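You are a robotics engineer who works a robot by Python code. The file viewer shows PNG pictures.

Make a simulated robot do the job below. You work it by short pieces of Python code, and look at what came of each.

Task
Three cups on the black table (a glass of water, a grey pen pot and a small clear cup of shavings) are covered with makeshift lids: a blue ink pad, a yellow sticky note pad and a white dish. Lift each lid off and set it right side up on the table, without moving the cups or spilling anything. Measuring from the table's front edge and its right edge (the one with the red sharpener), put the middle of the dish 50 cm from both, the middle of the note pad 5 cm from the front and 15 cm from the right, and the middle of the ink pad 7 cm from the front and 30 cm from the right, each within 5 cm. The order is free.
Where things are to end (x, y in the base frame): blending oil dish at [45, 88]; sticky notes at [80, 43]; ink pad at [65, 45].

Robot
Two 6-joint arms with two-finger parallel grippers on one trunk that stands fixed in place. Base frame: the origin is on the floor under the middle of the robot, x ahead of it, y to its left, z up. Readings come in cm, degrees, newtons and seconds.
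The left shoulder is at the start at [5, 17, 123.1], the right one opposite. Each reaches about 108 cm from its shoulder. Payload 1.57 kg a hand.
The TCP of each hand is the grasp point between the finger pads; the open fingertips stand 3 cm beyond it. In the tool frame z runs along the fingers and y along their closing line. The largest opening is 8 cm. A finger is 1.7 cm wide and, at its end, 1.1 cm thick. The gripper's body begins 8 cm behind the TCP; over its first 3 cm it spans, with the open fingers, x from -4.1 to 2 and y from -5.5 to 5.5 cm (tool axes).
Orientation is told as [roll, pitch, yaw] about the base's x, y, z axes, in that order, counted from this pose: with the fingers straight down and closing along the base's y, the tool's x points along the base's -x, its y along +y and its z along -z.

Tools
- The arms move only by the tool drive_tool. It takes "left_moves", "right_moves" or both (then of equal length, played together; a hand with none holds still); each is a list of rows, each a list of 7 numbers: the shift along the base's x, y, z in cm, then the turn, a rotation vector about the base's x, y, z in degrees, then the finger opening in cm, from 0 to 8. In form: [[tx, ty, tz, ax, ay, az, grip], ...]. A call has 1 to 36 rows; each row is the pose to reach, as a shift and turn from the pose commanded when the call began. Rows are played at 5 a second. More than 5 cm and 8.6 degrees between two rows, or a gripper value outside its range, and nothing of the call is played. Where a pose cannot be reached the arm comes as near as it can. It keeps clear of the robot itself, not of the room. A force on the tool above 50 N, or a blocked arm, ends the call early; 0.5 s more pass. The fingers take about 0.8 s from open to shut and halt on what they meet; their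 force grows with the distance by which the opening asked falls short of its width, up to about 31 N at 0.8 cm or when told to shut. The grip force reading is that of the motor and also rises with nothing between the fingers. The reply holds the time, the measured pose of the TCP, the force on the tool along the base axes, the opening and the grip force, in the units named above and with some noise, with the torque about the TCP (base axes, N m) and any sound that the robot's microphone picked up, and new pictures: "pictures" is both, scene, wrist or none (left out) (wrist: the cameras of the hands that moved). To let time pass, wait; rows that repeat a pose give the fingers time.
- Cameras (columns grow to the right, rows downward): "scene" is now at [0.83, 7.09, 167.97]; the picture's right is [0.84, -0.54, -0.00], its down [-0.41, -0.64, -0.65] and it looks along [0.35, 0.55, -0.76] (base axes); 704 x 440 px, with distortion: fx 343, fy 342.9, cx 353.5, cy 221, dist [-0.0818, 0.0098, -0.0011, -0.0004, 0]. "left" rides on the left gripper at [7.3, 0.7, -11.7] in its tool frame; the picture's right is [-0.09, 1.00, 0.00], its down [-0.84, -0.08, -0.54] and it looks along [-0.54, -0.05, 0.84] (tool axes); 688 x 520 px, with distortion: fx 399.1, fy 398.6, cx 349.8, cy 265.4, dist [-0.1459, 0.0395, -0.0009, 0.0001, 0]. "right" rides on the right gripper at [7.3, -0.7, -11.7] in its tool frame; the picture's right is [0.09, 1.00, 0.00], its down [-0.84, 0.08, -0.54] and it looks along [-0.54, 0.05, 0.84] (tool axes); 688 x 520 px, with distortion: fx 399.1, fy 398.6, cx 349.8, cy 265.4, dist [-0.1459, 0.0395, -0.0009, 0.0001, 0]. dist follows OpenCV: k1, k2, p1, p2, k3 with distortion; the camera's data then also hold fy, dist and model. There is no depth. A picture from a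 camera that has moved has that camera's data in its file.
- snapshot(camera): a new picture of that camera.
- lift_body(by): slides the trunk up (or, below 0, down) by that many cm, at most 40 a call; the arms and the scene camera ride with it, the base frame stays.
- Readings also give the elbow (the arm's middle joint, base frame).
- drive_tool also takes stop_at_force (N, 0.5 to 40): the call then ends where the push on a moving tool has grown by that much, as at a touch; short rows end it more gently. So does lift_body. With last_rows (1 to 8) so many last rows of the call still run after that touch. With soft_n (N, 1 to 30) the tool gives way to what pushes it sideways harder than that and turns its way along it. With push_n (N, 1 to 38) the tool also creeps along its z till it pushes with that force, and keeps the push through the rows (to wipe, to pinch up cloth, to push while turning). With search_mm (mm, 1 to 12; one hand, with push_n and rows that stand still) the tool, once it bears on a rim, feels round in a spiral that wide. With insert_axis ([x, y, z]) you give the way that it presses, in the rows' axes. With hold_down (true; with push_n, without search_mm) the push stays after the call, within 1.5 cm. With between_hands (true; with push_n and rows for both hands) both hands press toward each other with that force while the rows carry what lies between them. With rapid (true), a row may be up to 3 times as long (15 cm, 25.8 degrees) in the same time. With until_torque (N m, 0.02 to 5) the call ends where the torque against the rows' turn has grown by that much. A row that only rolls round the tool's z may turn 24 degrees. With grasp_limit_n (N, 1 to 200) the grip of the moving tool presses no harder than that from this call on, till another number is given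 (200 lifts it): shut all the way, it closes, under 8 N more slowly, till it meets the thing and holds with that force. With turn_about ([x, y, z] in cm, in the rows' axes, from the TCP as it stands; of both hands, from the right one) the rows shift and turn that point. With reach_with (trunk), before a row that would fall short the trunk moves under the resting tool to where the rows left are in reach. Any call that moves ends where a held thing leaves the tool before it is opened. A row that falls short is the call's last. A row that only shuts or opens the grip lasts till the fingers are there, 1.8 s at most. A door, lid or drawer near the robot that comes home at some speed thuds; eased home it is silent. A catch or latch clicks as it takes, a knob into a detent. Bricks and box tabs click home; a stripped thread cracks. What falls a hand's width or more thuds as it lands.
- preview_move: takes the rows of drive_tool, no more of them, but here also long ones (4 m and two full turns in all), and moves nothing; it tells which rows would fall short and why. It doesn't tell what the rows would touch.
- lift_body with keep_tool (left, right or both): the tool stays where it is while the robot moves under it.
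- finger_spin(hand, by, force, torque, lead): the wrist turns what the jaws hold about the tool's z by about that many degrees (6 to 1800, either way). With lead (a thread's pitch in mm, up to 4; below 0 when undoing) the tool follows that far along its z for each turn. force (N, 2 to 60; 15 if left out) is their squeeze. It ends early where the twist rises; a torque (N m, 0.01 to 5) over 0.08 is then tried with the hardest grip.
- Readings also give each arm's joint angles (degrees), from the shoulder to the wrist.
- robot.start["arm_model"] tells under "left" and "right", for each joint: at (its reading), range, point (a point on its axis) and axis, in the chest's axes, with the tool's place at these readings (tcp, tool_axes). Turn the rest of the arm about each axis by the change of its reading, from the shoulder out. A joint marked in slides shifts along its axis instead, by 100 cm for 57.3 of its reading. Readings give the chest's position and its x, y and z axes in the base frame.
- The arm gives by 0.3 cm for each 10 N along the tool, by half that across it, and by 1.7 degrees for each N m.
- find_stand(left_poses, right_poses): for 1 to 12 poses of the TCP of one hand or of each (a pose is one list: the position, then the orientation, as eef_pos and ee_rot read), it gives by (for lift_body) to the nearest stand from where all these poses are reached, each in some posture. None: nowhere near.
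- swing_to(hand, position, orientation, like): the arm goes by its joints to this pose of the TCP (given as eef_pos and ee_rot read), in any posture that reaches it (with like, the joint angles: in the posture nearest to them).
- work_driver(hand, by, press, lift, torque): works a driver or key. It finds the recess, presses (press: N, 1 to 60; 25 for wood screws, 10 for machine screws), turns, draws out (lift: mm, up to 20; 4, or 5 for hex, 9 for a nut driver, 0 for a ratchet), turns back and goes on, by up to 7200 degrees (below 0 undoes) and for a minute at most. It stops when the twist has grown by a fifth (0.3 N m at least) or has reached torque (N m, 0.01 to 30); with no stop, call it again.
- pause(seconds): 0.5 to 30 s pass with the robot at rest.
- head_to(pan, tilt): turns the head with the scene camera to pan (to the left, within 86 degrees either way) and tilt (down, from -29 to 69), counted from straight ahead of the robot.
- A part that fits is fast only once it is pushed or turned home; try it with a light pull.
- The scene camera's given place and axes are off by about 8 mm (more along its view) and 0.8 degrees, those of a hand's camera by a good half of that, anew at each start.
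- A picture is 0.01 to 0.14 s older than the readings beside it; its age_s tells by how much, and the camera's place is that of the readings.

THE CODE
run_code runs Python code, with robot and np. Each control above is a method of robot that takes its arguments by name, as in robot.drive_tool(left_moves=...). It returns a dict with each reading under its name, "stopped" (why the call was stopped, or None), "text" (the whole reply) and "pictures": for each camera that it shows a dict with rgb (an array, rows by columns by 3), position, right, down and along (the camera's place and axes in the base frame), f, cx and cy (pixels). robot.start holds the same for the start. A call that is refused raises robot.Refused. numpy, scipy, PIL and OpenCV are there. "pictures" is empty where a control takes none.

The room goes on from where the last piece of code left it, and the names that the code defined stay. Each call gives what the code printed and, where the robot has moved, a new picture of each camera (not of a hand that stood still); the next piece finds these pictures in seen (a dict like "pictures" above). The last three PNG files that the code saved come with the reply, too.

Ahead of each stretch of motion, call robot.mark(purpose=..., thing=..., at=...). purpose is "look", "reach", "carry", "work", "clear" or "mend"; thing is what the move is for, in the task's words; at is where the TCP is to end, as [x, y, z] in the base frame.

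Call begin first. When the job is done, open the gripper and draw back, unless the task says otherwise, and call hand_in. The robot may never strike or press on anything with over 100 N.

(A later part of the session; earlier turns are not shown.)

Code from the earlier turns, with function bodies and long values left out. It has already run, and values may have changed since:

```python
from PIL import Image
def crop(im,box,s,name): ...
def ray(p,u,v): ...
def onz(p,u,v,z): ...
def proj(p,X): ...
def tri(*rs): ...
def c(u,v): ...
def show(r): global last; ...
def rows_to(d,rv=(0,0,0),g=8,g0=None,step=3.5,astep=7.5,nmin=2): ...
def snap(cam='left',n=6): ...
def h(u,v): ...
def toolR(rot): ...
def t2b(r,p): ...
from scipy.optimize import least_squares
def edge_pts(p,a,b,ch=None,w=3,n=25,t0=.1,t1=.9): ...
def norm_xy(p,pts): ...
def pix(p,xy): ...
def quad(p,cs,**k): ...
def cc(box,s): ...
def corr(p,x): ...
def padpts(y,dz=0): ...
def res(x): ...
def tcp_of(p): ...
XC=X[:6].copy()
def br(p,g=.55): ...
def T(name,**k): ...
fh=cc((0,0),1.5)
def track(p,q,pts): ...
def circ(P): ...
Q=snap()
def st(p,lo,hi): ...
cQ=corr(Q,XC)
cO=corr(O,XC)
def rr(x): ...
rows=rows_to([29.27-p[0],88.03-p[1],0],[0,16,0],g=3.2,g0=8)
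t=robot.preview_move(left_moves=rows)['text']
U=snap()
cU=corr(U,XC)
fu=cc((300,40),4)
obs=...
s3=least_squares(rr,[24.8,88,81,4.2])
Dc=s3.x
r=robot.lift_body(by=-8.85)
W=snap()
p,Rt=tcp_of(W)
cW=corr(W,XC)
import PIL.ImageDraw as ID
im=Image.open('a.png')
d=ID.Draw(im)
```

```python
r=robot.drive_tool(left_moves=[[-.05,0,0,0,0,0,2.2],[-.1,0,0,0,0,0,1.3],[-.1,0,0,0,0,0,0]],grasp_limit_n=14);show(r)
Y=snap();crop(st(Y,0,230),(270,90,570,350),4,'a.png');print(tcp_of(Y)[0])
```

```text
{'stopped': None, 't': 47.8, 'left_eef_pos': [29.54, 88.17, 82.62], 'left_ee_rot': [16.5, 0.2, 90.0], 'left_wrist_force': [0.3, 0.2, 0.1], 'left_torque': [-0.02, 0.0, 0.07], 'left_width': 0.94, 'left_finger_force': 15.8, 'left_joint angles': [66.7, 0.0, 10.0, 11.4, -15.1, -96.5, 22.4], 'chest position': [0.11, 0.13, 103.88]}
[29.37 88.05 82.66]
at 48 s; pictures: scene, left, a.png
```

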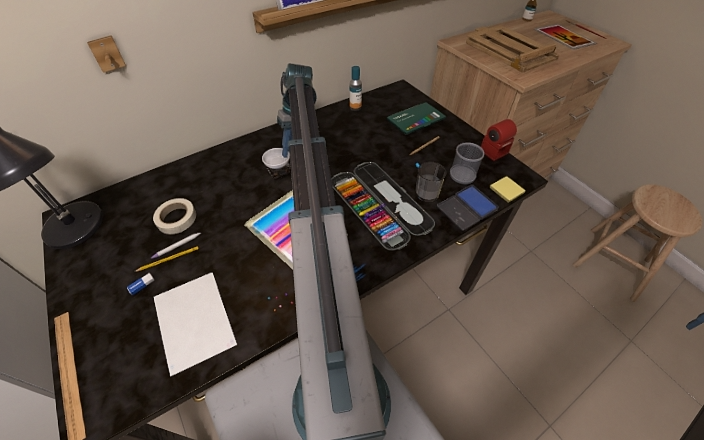

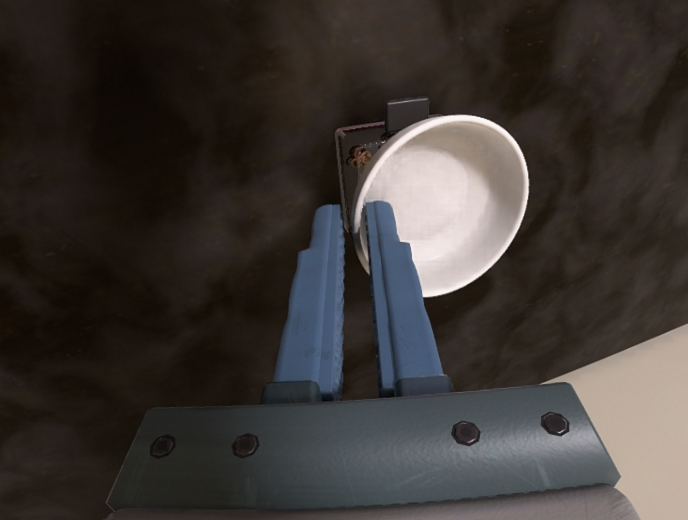

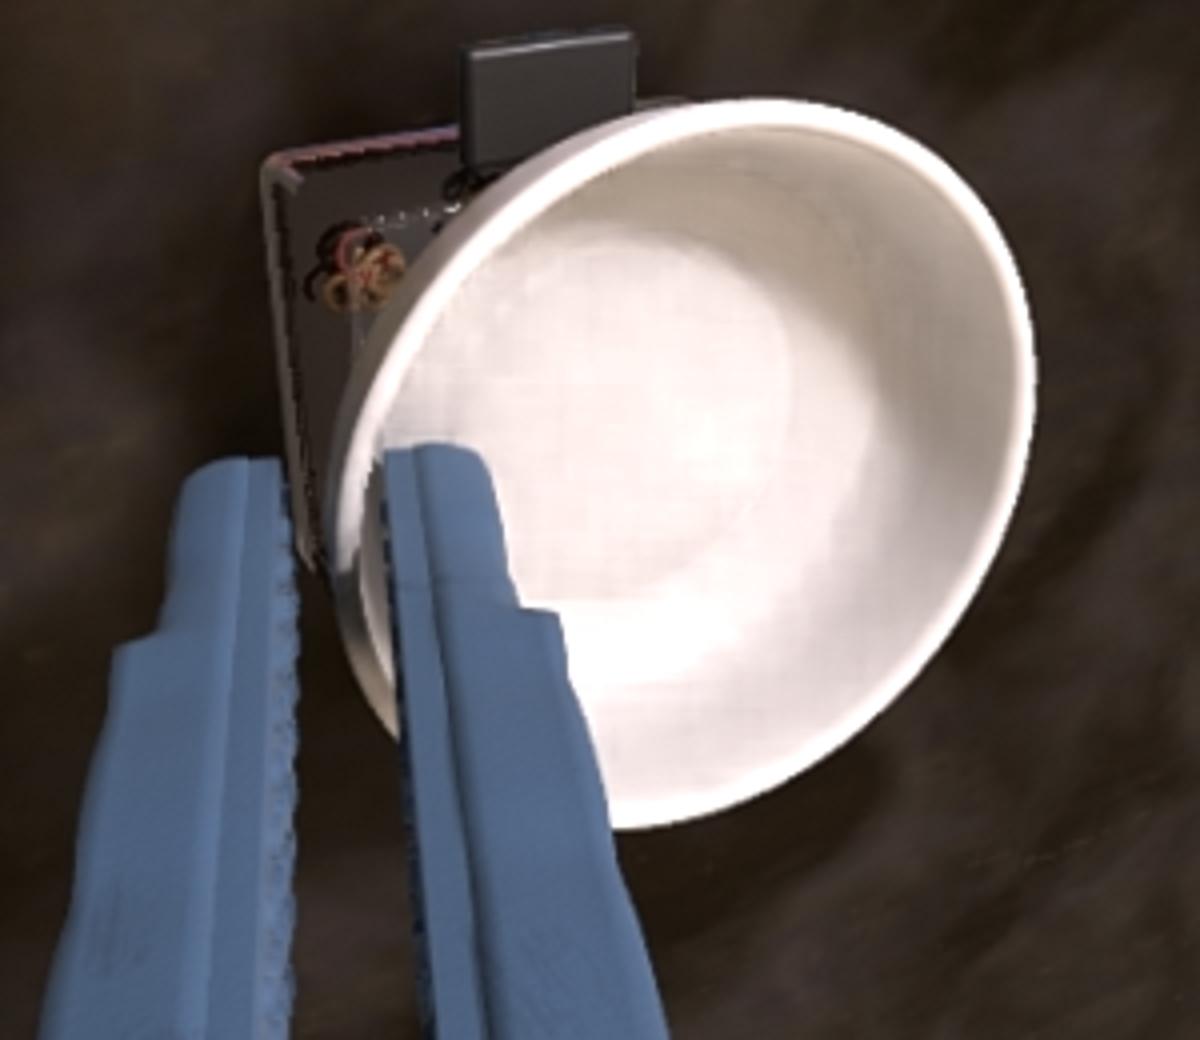

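```python
robot.mark(purpose='carry',thing='white dish',at=[49.5,88,79.2])
r=robot.lift_body(by=2.5);show(r)
Z=snap();crop(st(Z,0,230),(270,70,570,330),4,'a.png');print(tcp_of(Z)[0])
print(robot.preview_move(left_moves=[[20.1,0,0,0,0,0,0]])['text'])
```

```text
{'stopped': None, 't': 48.8, 'left_eef_pos': [29.41, 88.21, 85.09], 'left_ee_rot': [16.3, 0.1, 90.0], 'left_wrist_force': [0.9, -0.9, -1.6], 'left_torque': [-0.04, -0.04, 0.01], 'left_width': 0.93, 'left_finger_force': 15.9, 'left_joint angles': [66.8, 0.0, 10.0, 11.4, -14.9, -96.4, 22.4], 'chest position': [0.27, 0.15, 106.27]}
[29.4  88.1  85.17]
every row is in reach
at 49 s; pictures: scene, right, left, a.png
```

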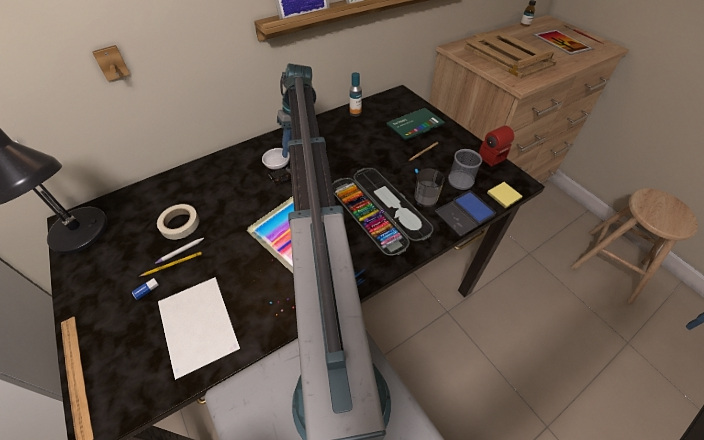

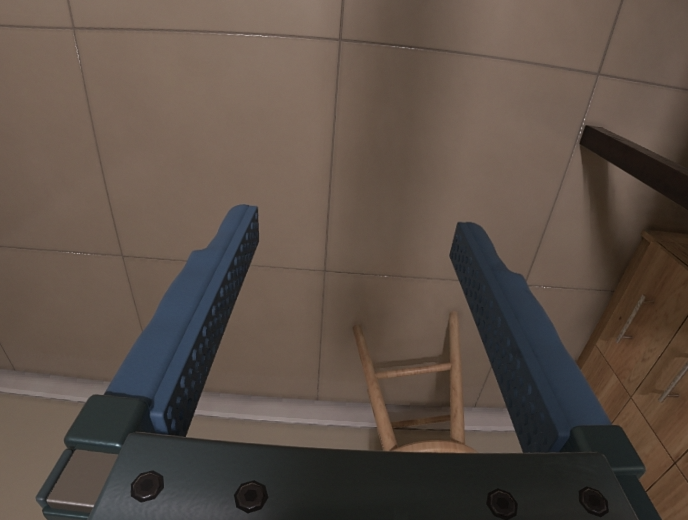

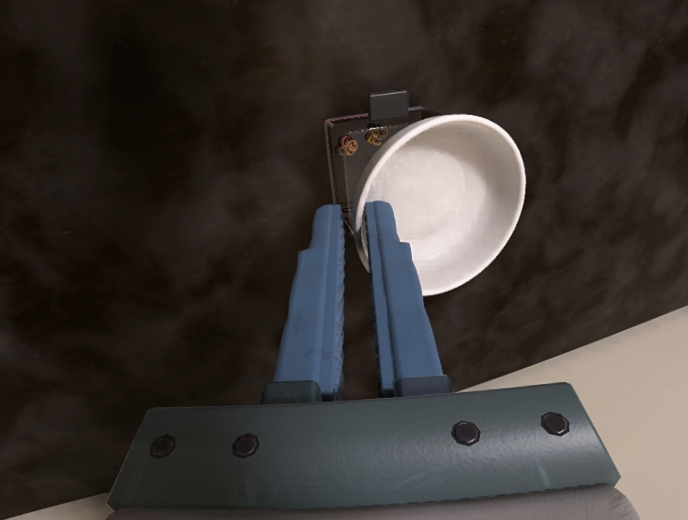

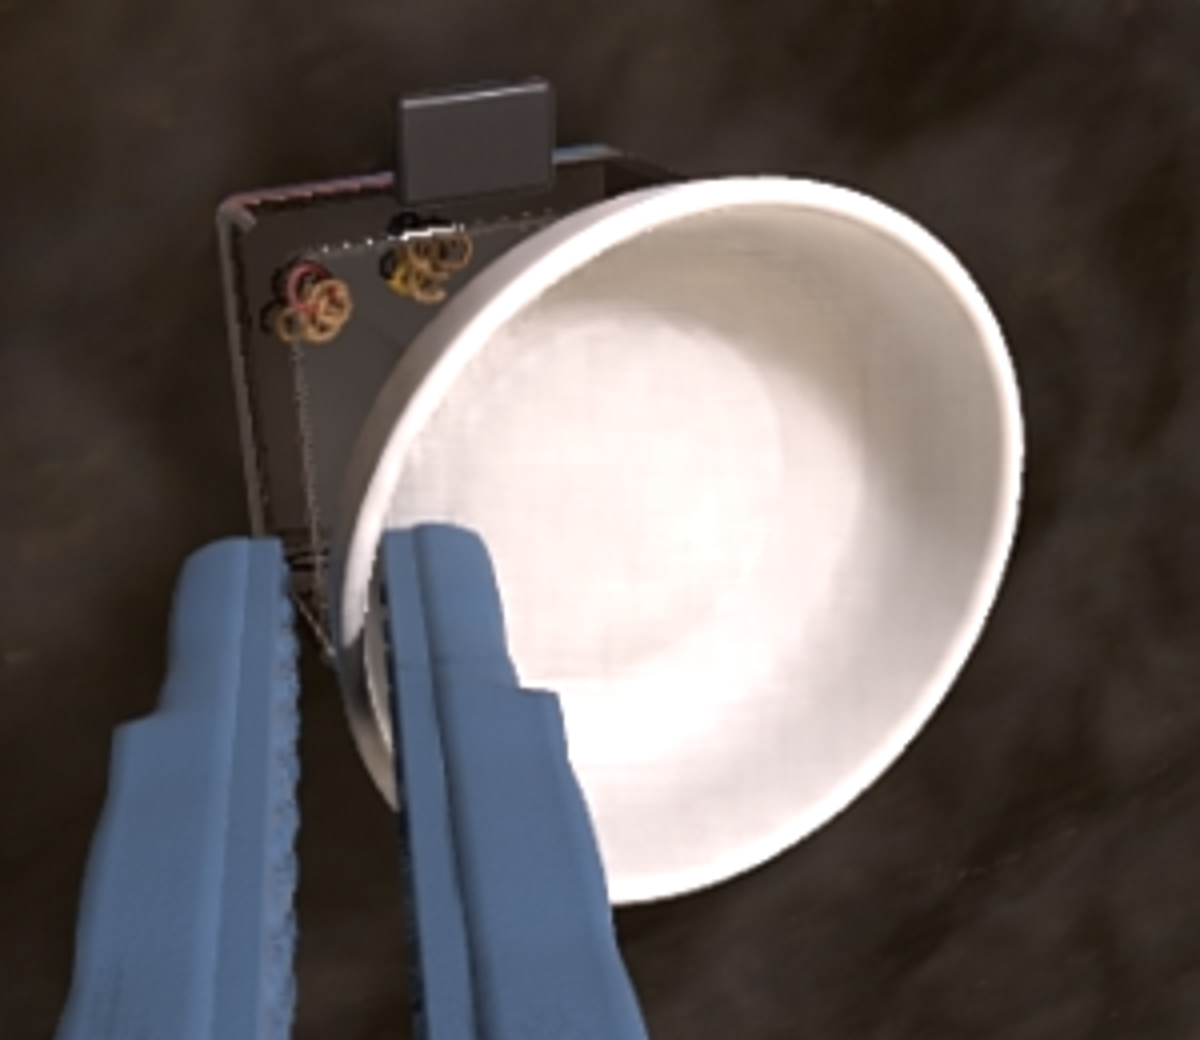

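```python
r=robot.drive_tool(left_moves=rows_to([20.1,0,0],g=0));show(r)
assert r['stopped'] is None and r['left_width']>.5
r=robot.lift_body(by=-4.6);show(r)
r=robot.lift_body(by=-1.9,stop_at_force=2.5);show(r)
Z2=snap();crop(st(Z2,0,200),(0,0,688,520),2,'a.png');print(tcp_of(Z2)[0])
```

```text
{'stopped': None, 't': 51.0, 'left_eef_pos': [49.54, 88.15, 84.95], 'left_ee_rot': [15.9, 0.1, 89.9], 'left_wrist_force': [0.0, -0.1, -1.1], 'left_torque': [0.01, -0.02, -0.01], 'left_width': 0.93, 'left_finger_force': 15.5, 'left_joint angles': [54.7, 0.0, 13.4, 13.6, -13.0, -99.1, 34.2], 'chest position': [0.2, 0.04, 106.37]}
{'stopped': None, 't': 52.1, 'left_eef_pos': [49.47, 88.15, 80.5], 'left_ee_rot': [15.9, 0.1, 89.8], 'left_wrist_force': [-0.4, -0.4, 0.0], 'left_torque': [-0.01, -0.05, 0.0], 'left_width': 0.93, 'left_finger_force': 15.3, 'left_joint angles': [54.7, 0.0, 13.4, 13.6, -13.0, -99.1, 34.2], 'chest position': [0.17, 0.08, 101.75]}
{'stopped': 'the force on the tool changed by as much as was asked; the commanded pose is now the measured one', 't': 53.6, 'left_eef_pos': [49.47, 88.12, 79.45], 'left_ee_rot': [16.0, 0.1, 89.9], 'left_wrist_force': [0.4, 0.2, 5.2], 'left_torque': [0.05, 0.1, 0.0], 'left_width': 0.56, 'left_finger_force': 4.6, 'left_joint angles': [54.7, 0.0, 13.4, 13.6, -13.1, -99.2, 34.2], 'chest position': [0.15, 0.07, 100.76]}
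[49.41 88.13 79.5 ]
at 54 s; pictures: scene, right, left, a.png
```

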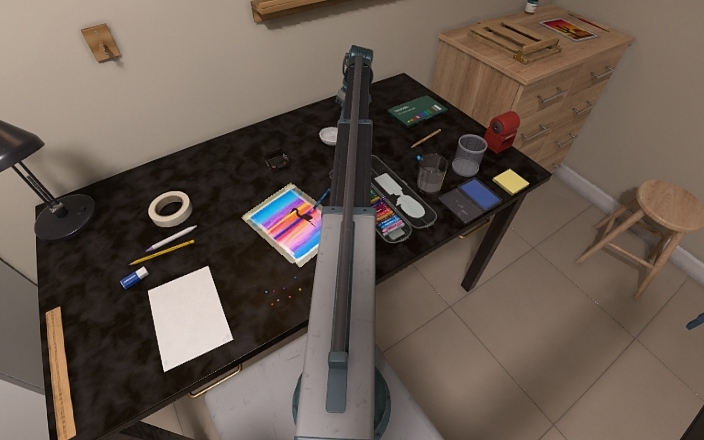

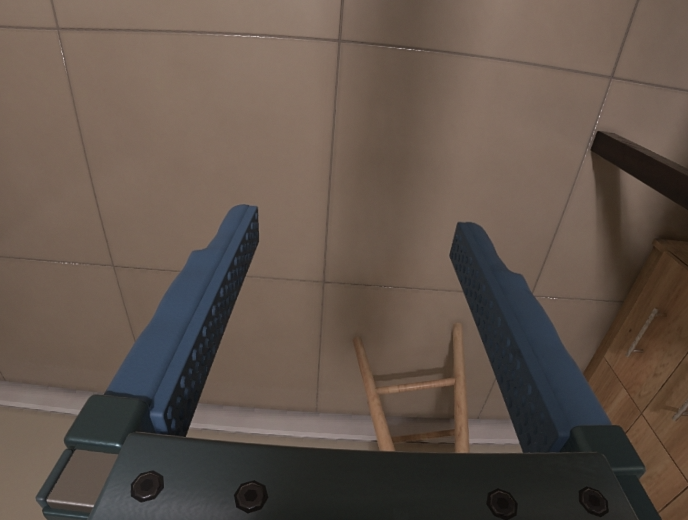

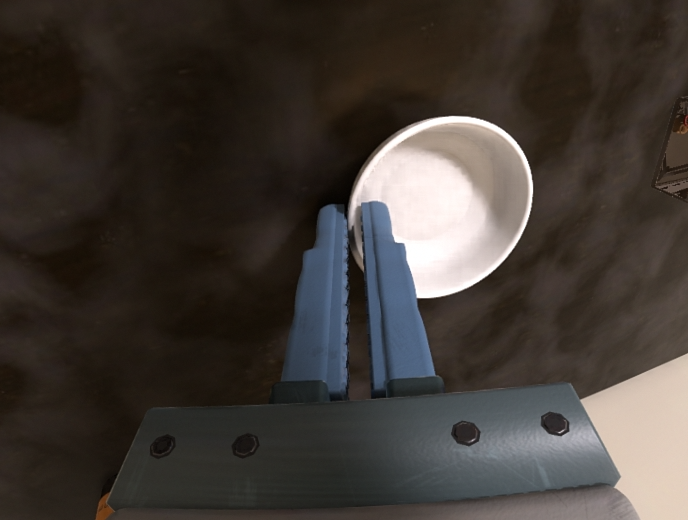

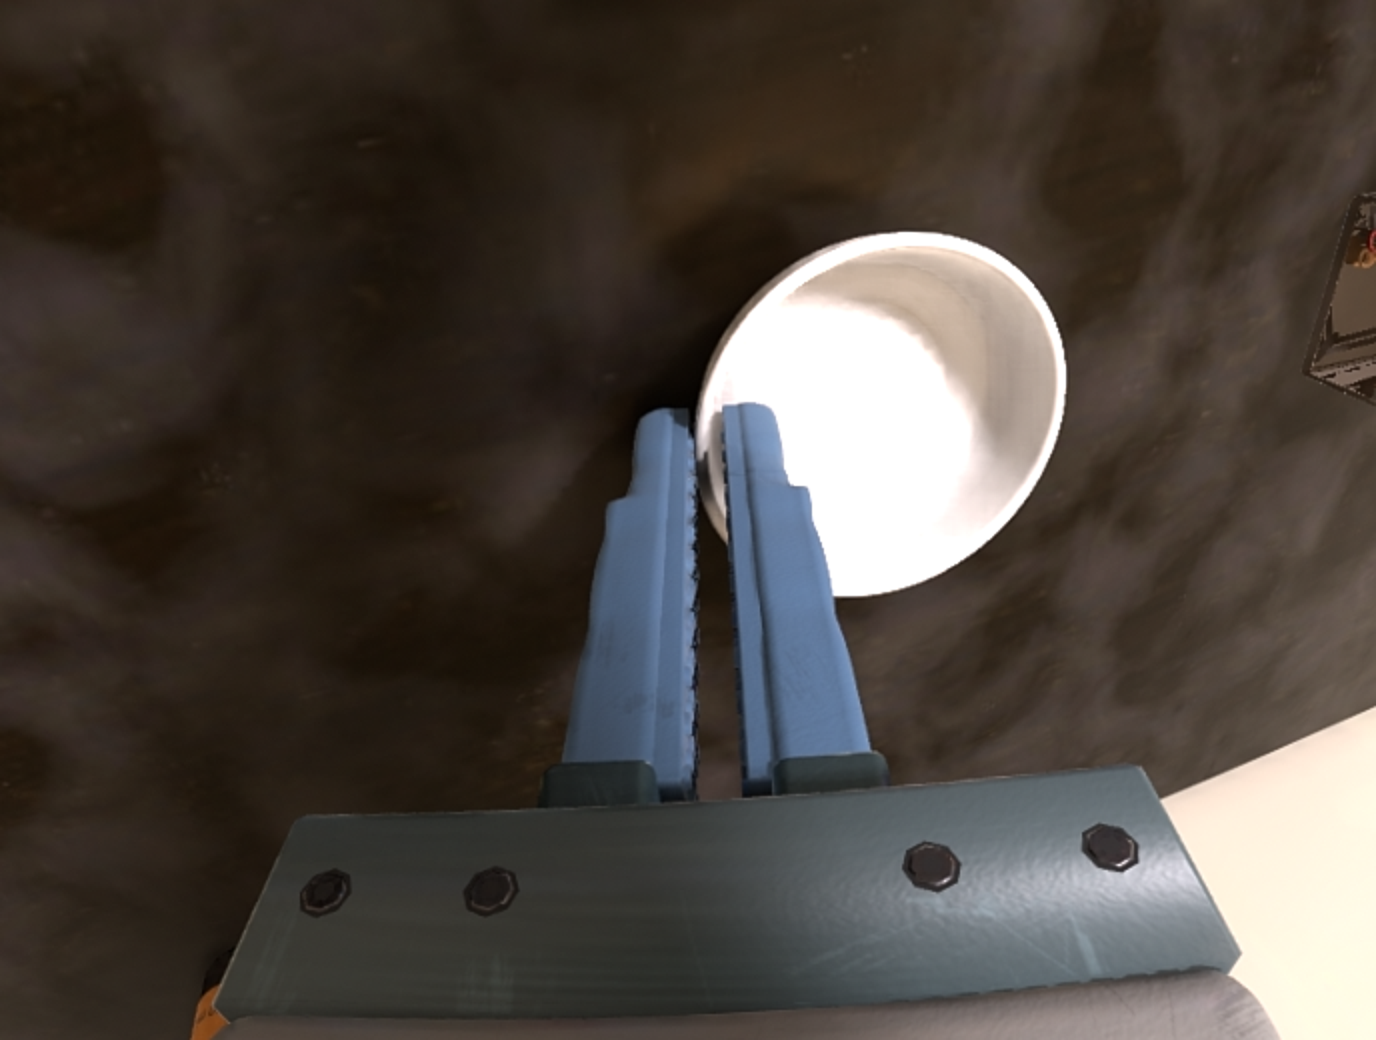

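```python
robot.mark(purpose='clear',thing='white dish',at=[49.5,88.1,95.5])
r=robot.drive_tool(left_moves=[[0,0,0,0,0,0,1.6],[0,0,0,0,0,0,3.0]]);show(r)
r=robot.lift_body(by=16);show(r)
Z3=snap();crop(st(Z3,0,220),(0,0,688,520),2,'a.png');print(tcp_of(Z3)[0])
SF=snap('scene');crop(br(SF,.75),(240,110,560,280),4,'b.png')
```

```text
{'stopped': None, 't': 56.0, 'left_eef_pos': [49.48, 88.08, 79.41], 'left_ee_rot': [16.2, 0.4, 90.1], 'left_wrist_force': [-0.3, -0.8, 0.3], 'left_torque': [0.01, -0.04, 0.02], 'left_width': 3.04, 'left_finger_force': 0.0, 'left_joint angles': [54.7, 0.0, 13.5, 13.6, -13.1, -99.4, 34.4], 'chest position': [0.16, 0.1, 100.75]}
{'stopped': None, 't': 58.4, 'left_eef_pos': [49.41, 88.2, 95.45], 'left_ee_rot': [15.8, 0.1, 90.0], 'left_wrist_force': [0.2, 0.4, -0.3], 'left_torque': [0.04, 0.0, -0.02], 'left_width': 3.04, 'left_finger_force': 0.1, 'left_joint angles': [54.7, 0.0, 13.5, 13.5, -12.9, -99.0, 34.4], 'chest position': [0.21, 0.04, 116.81]}
[49.34 87.93 95.51]
at 58 s; pictures: scene, right, left, a.png, b.png
```

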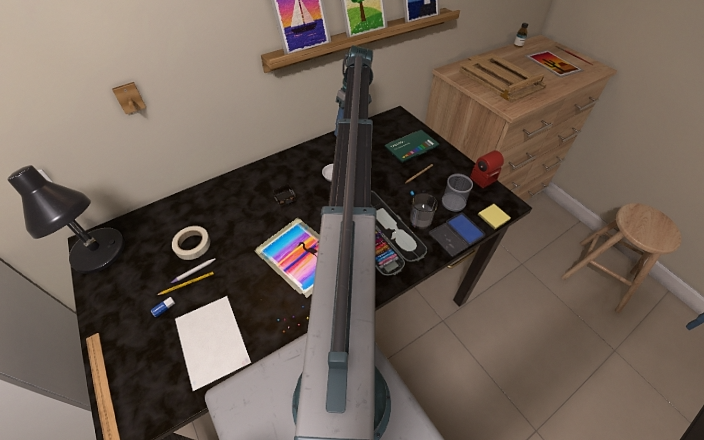

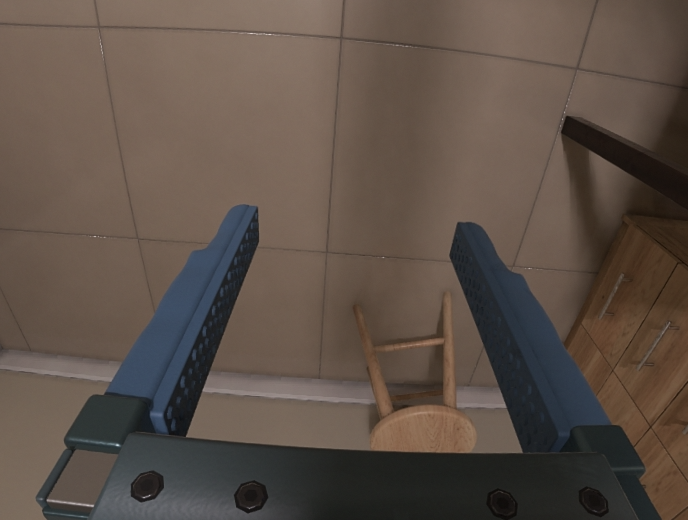

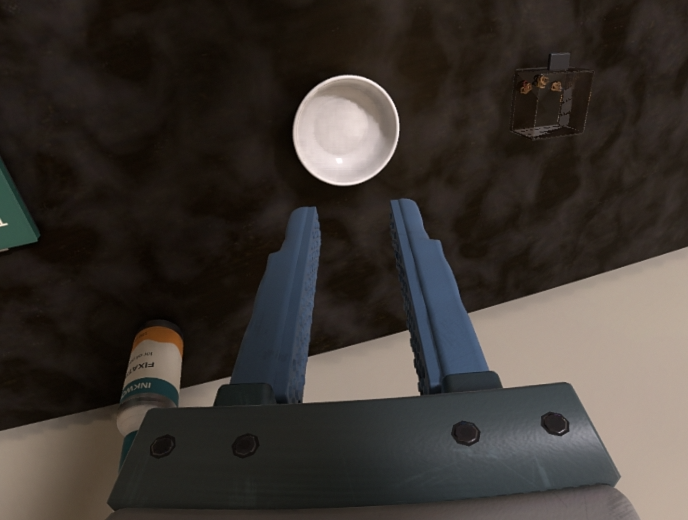

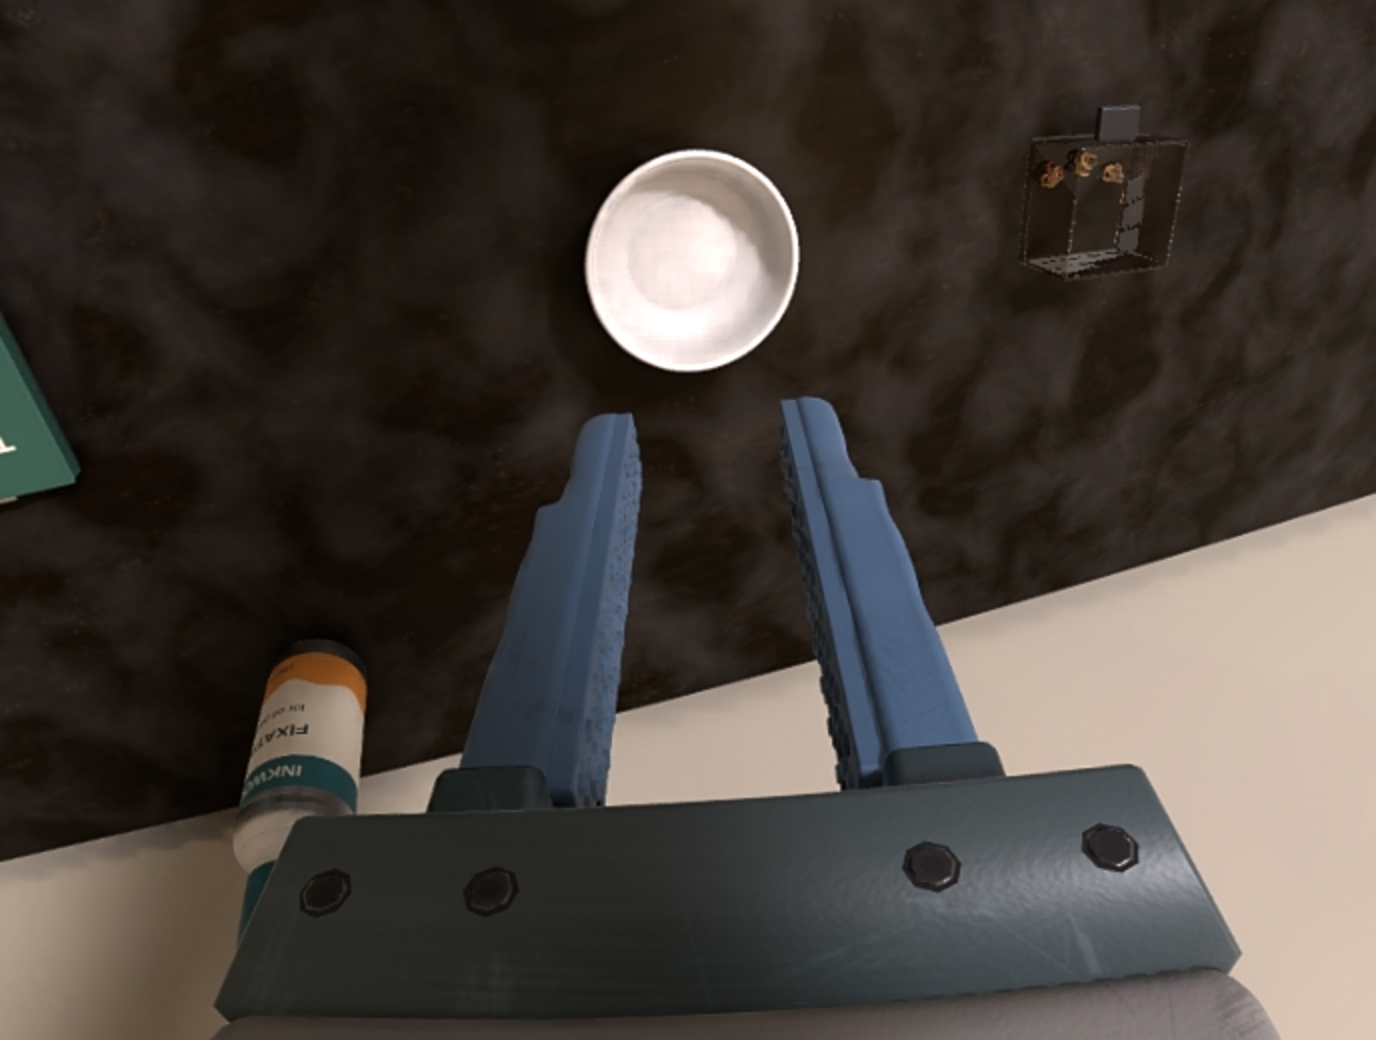

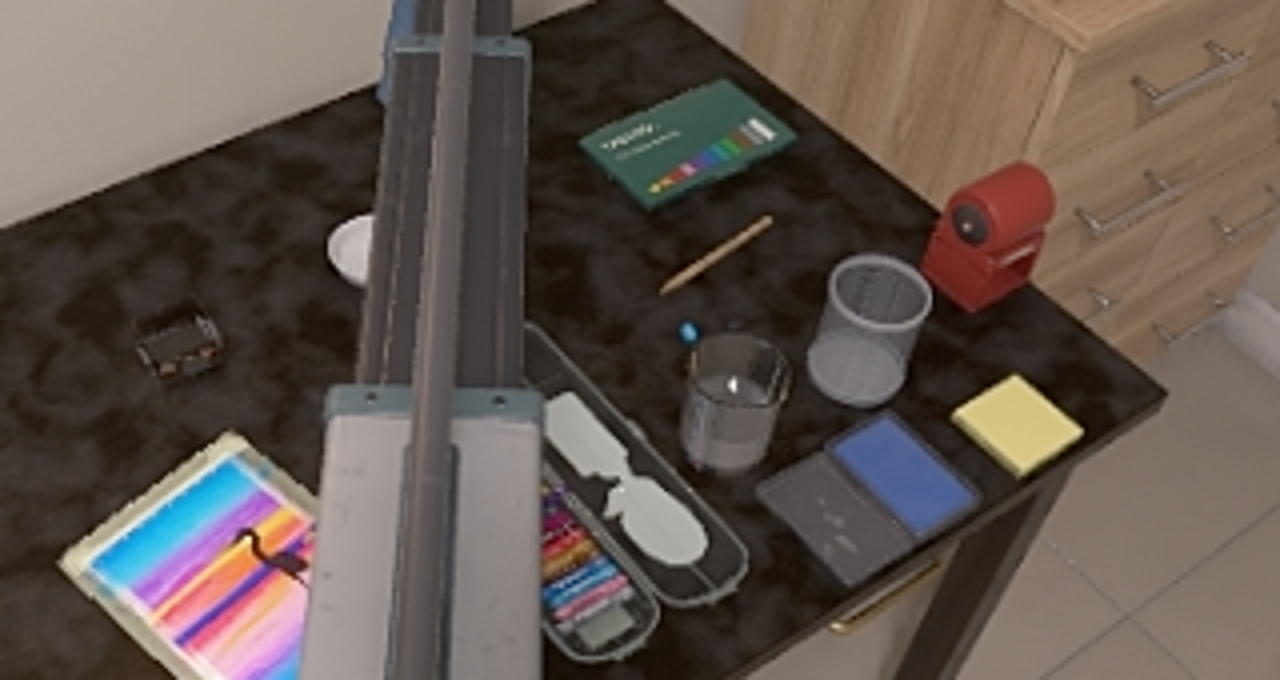

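```python
cZ=corr(Z3,XC)
print('dish',circ([onz(cZ,*h(*q),77.8) for q in[(585,265),(615,187),(695,149),(770,180),(799,255),(765,338),(690,372),(615,340)]])[:2])
print('cup corners',[onz(cZ,*h(*q),75) for q in[(1031,139),(1019,262)]])
print('ink',np.mean([onz(cO,*fh(*q),z) for q,z in[((430,98),76.4),((466,334),76.4),((768,71),75.6),((749,305),75.6)]],0))
robot.mark(purpose='clear',thing='white dish',at=[39.4,73.9,95.5])
r=robot.drive_tool(left_moves=rows_to([-10,-14,0],g=8));show(r)
```

```text
dish (array([44.62, 88.1 ]), np.float64(4.26))
cup corners [array([27.79, 85.15, 75.  ]), array([27.82, 90.8 , 75.  ])]
ink [63.94 44.19 76.  ]
{'stopped': None, 't': 60.6, 'left_eef_pos': [39.59, 74.13, 95.49], 'left_ee_rot': [15.8, 0.0, 90.1], 'left_wrist_force': [-0.1, 0.5, -0.2], 'left_torque': [-0.02, 0.0, -0.02], 'left_width': 8.02, 'left_finger_force': 0.0, 'left_joint angles': [54.7, 0.0, 8.6, 8.6, -12.8, -99.1, 34.4], 'chest position': [0.19, 0.01, 116.82]}
at 61 s; pictures: scene, left
```

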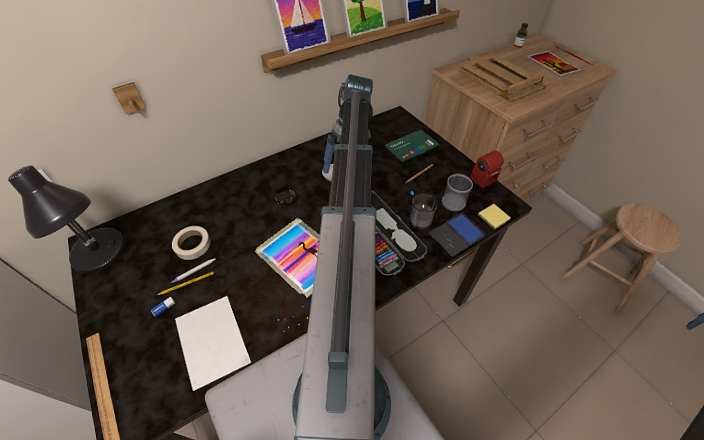

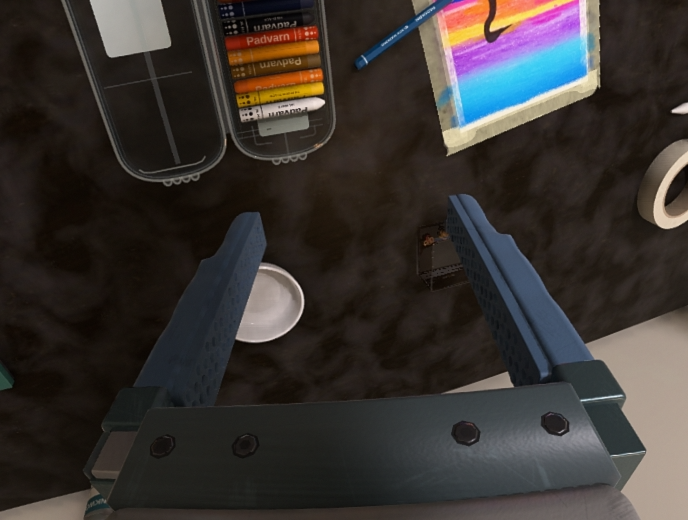

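Request:
hand_in()

```text
Handed in.
```

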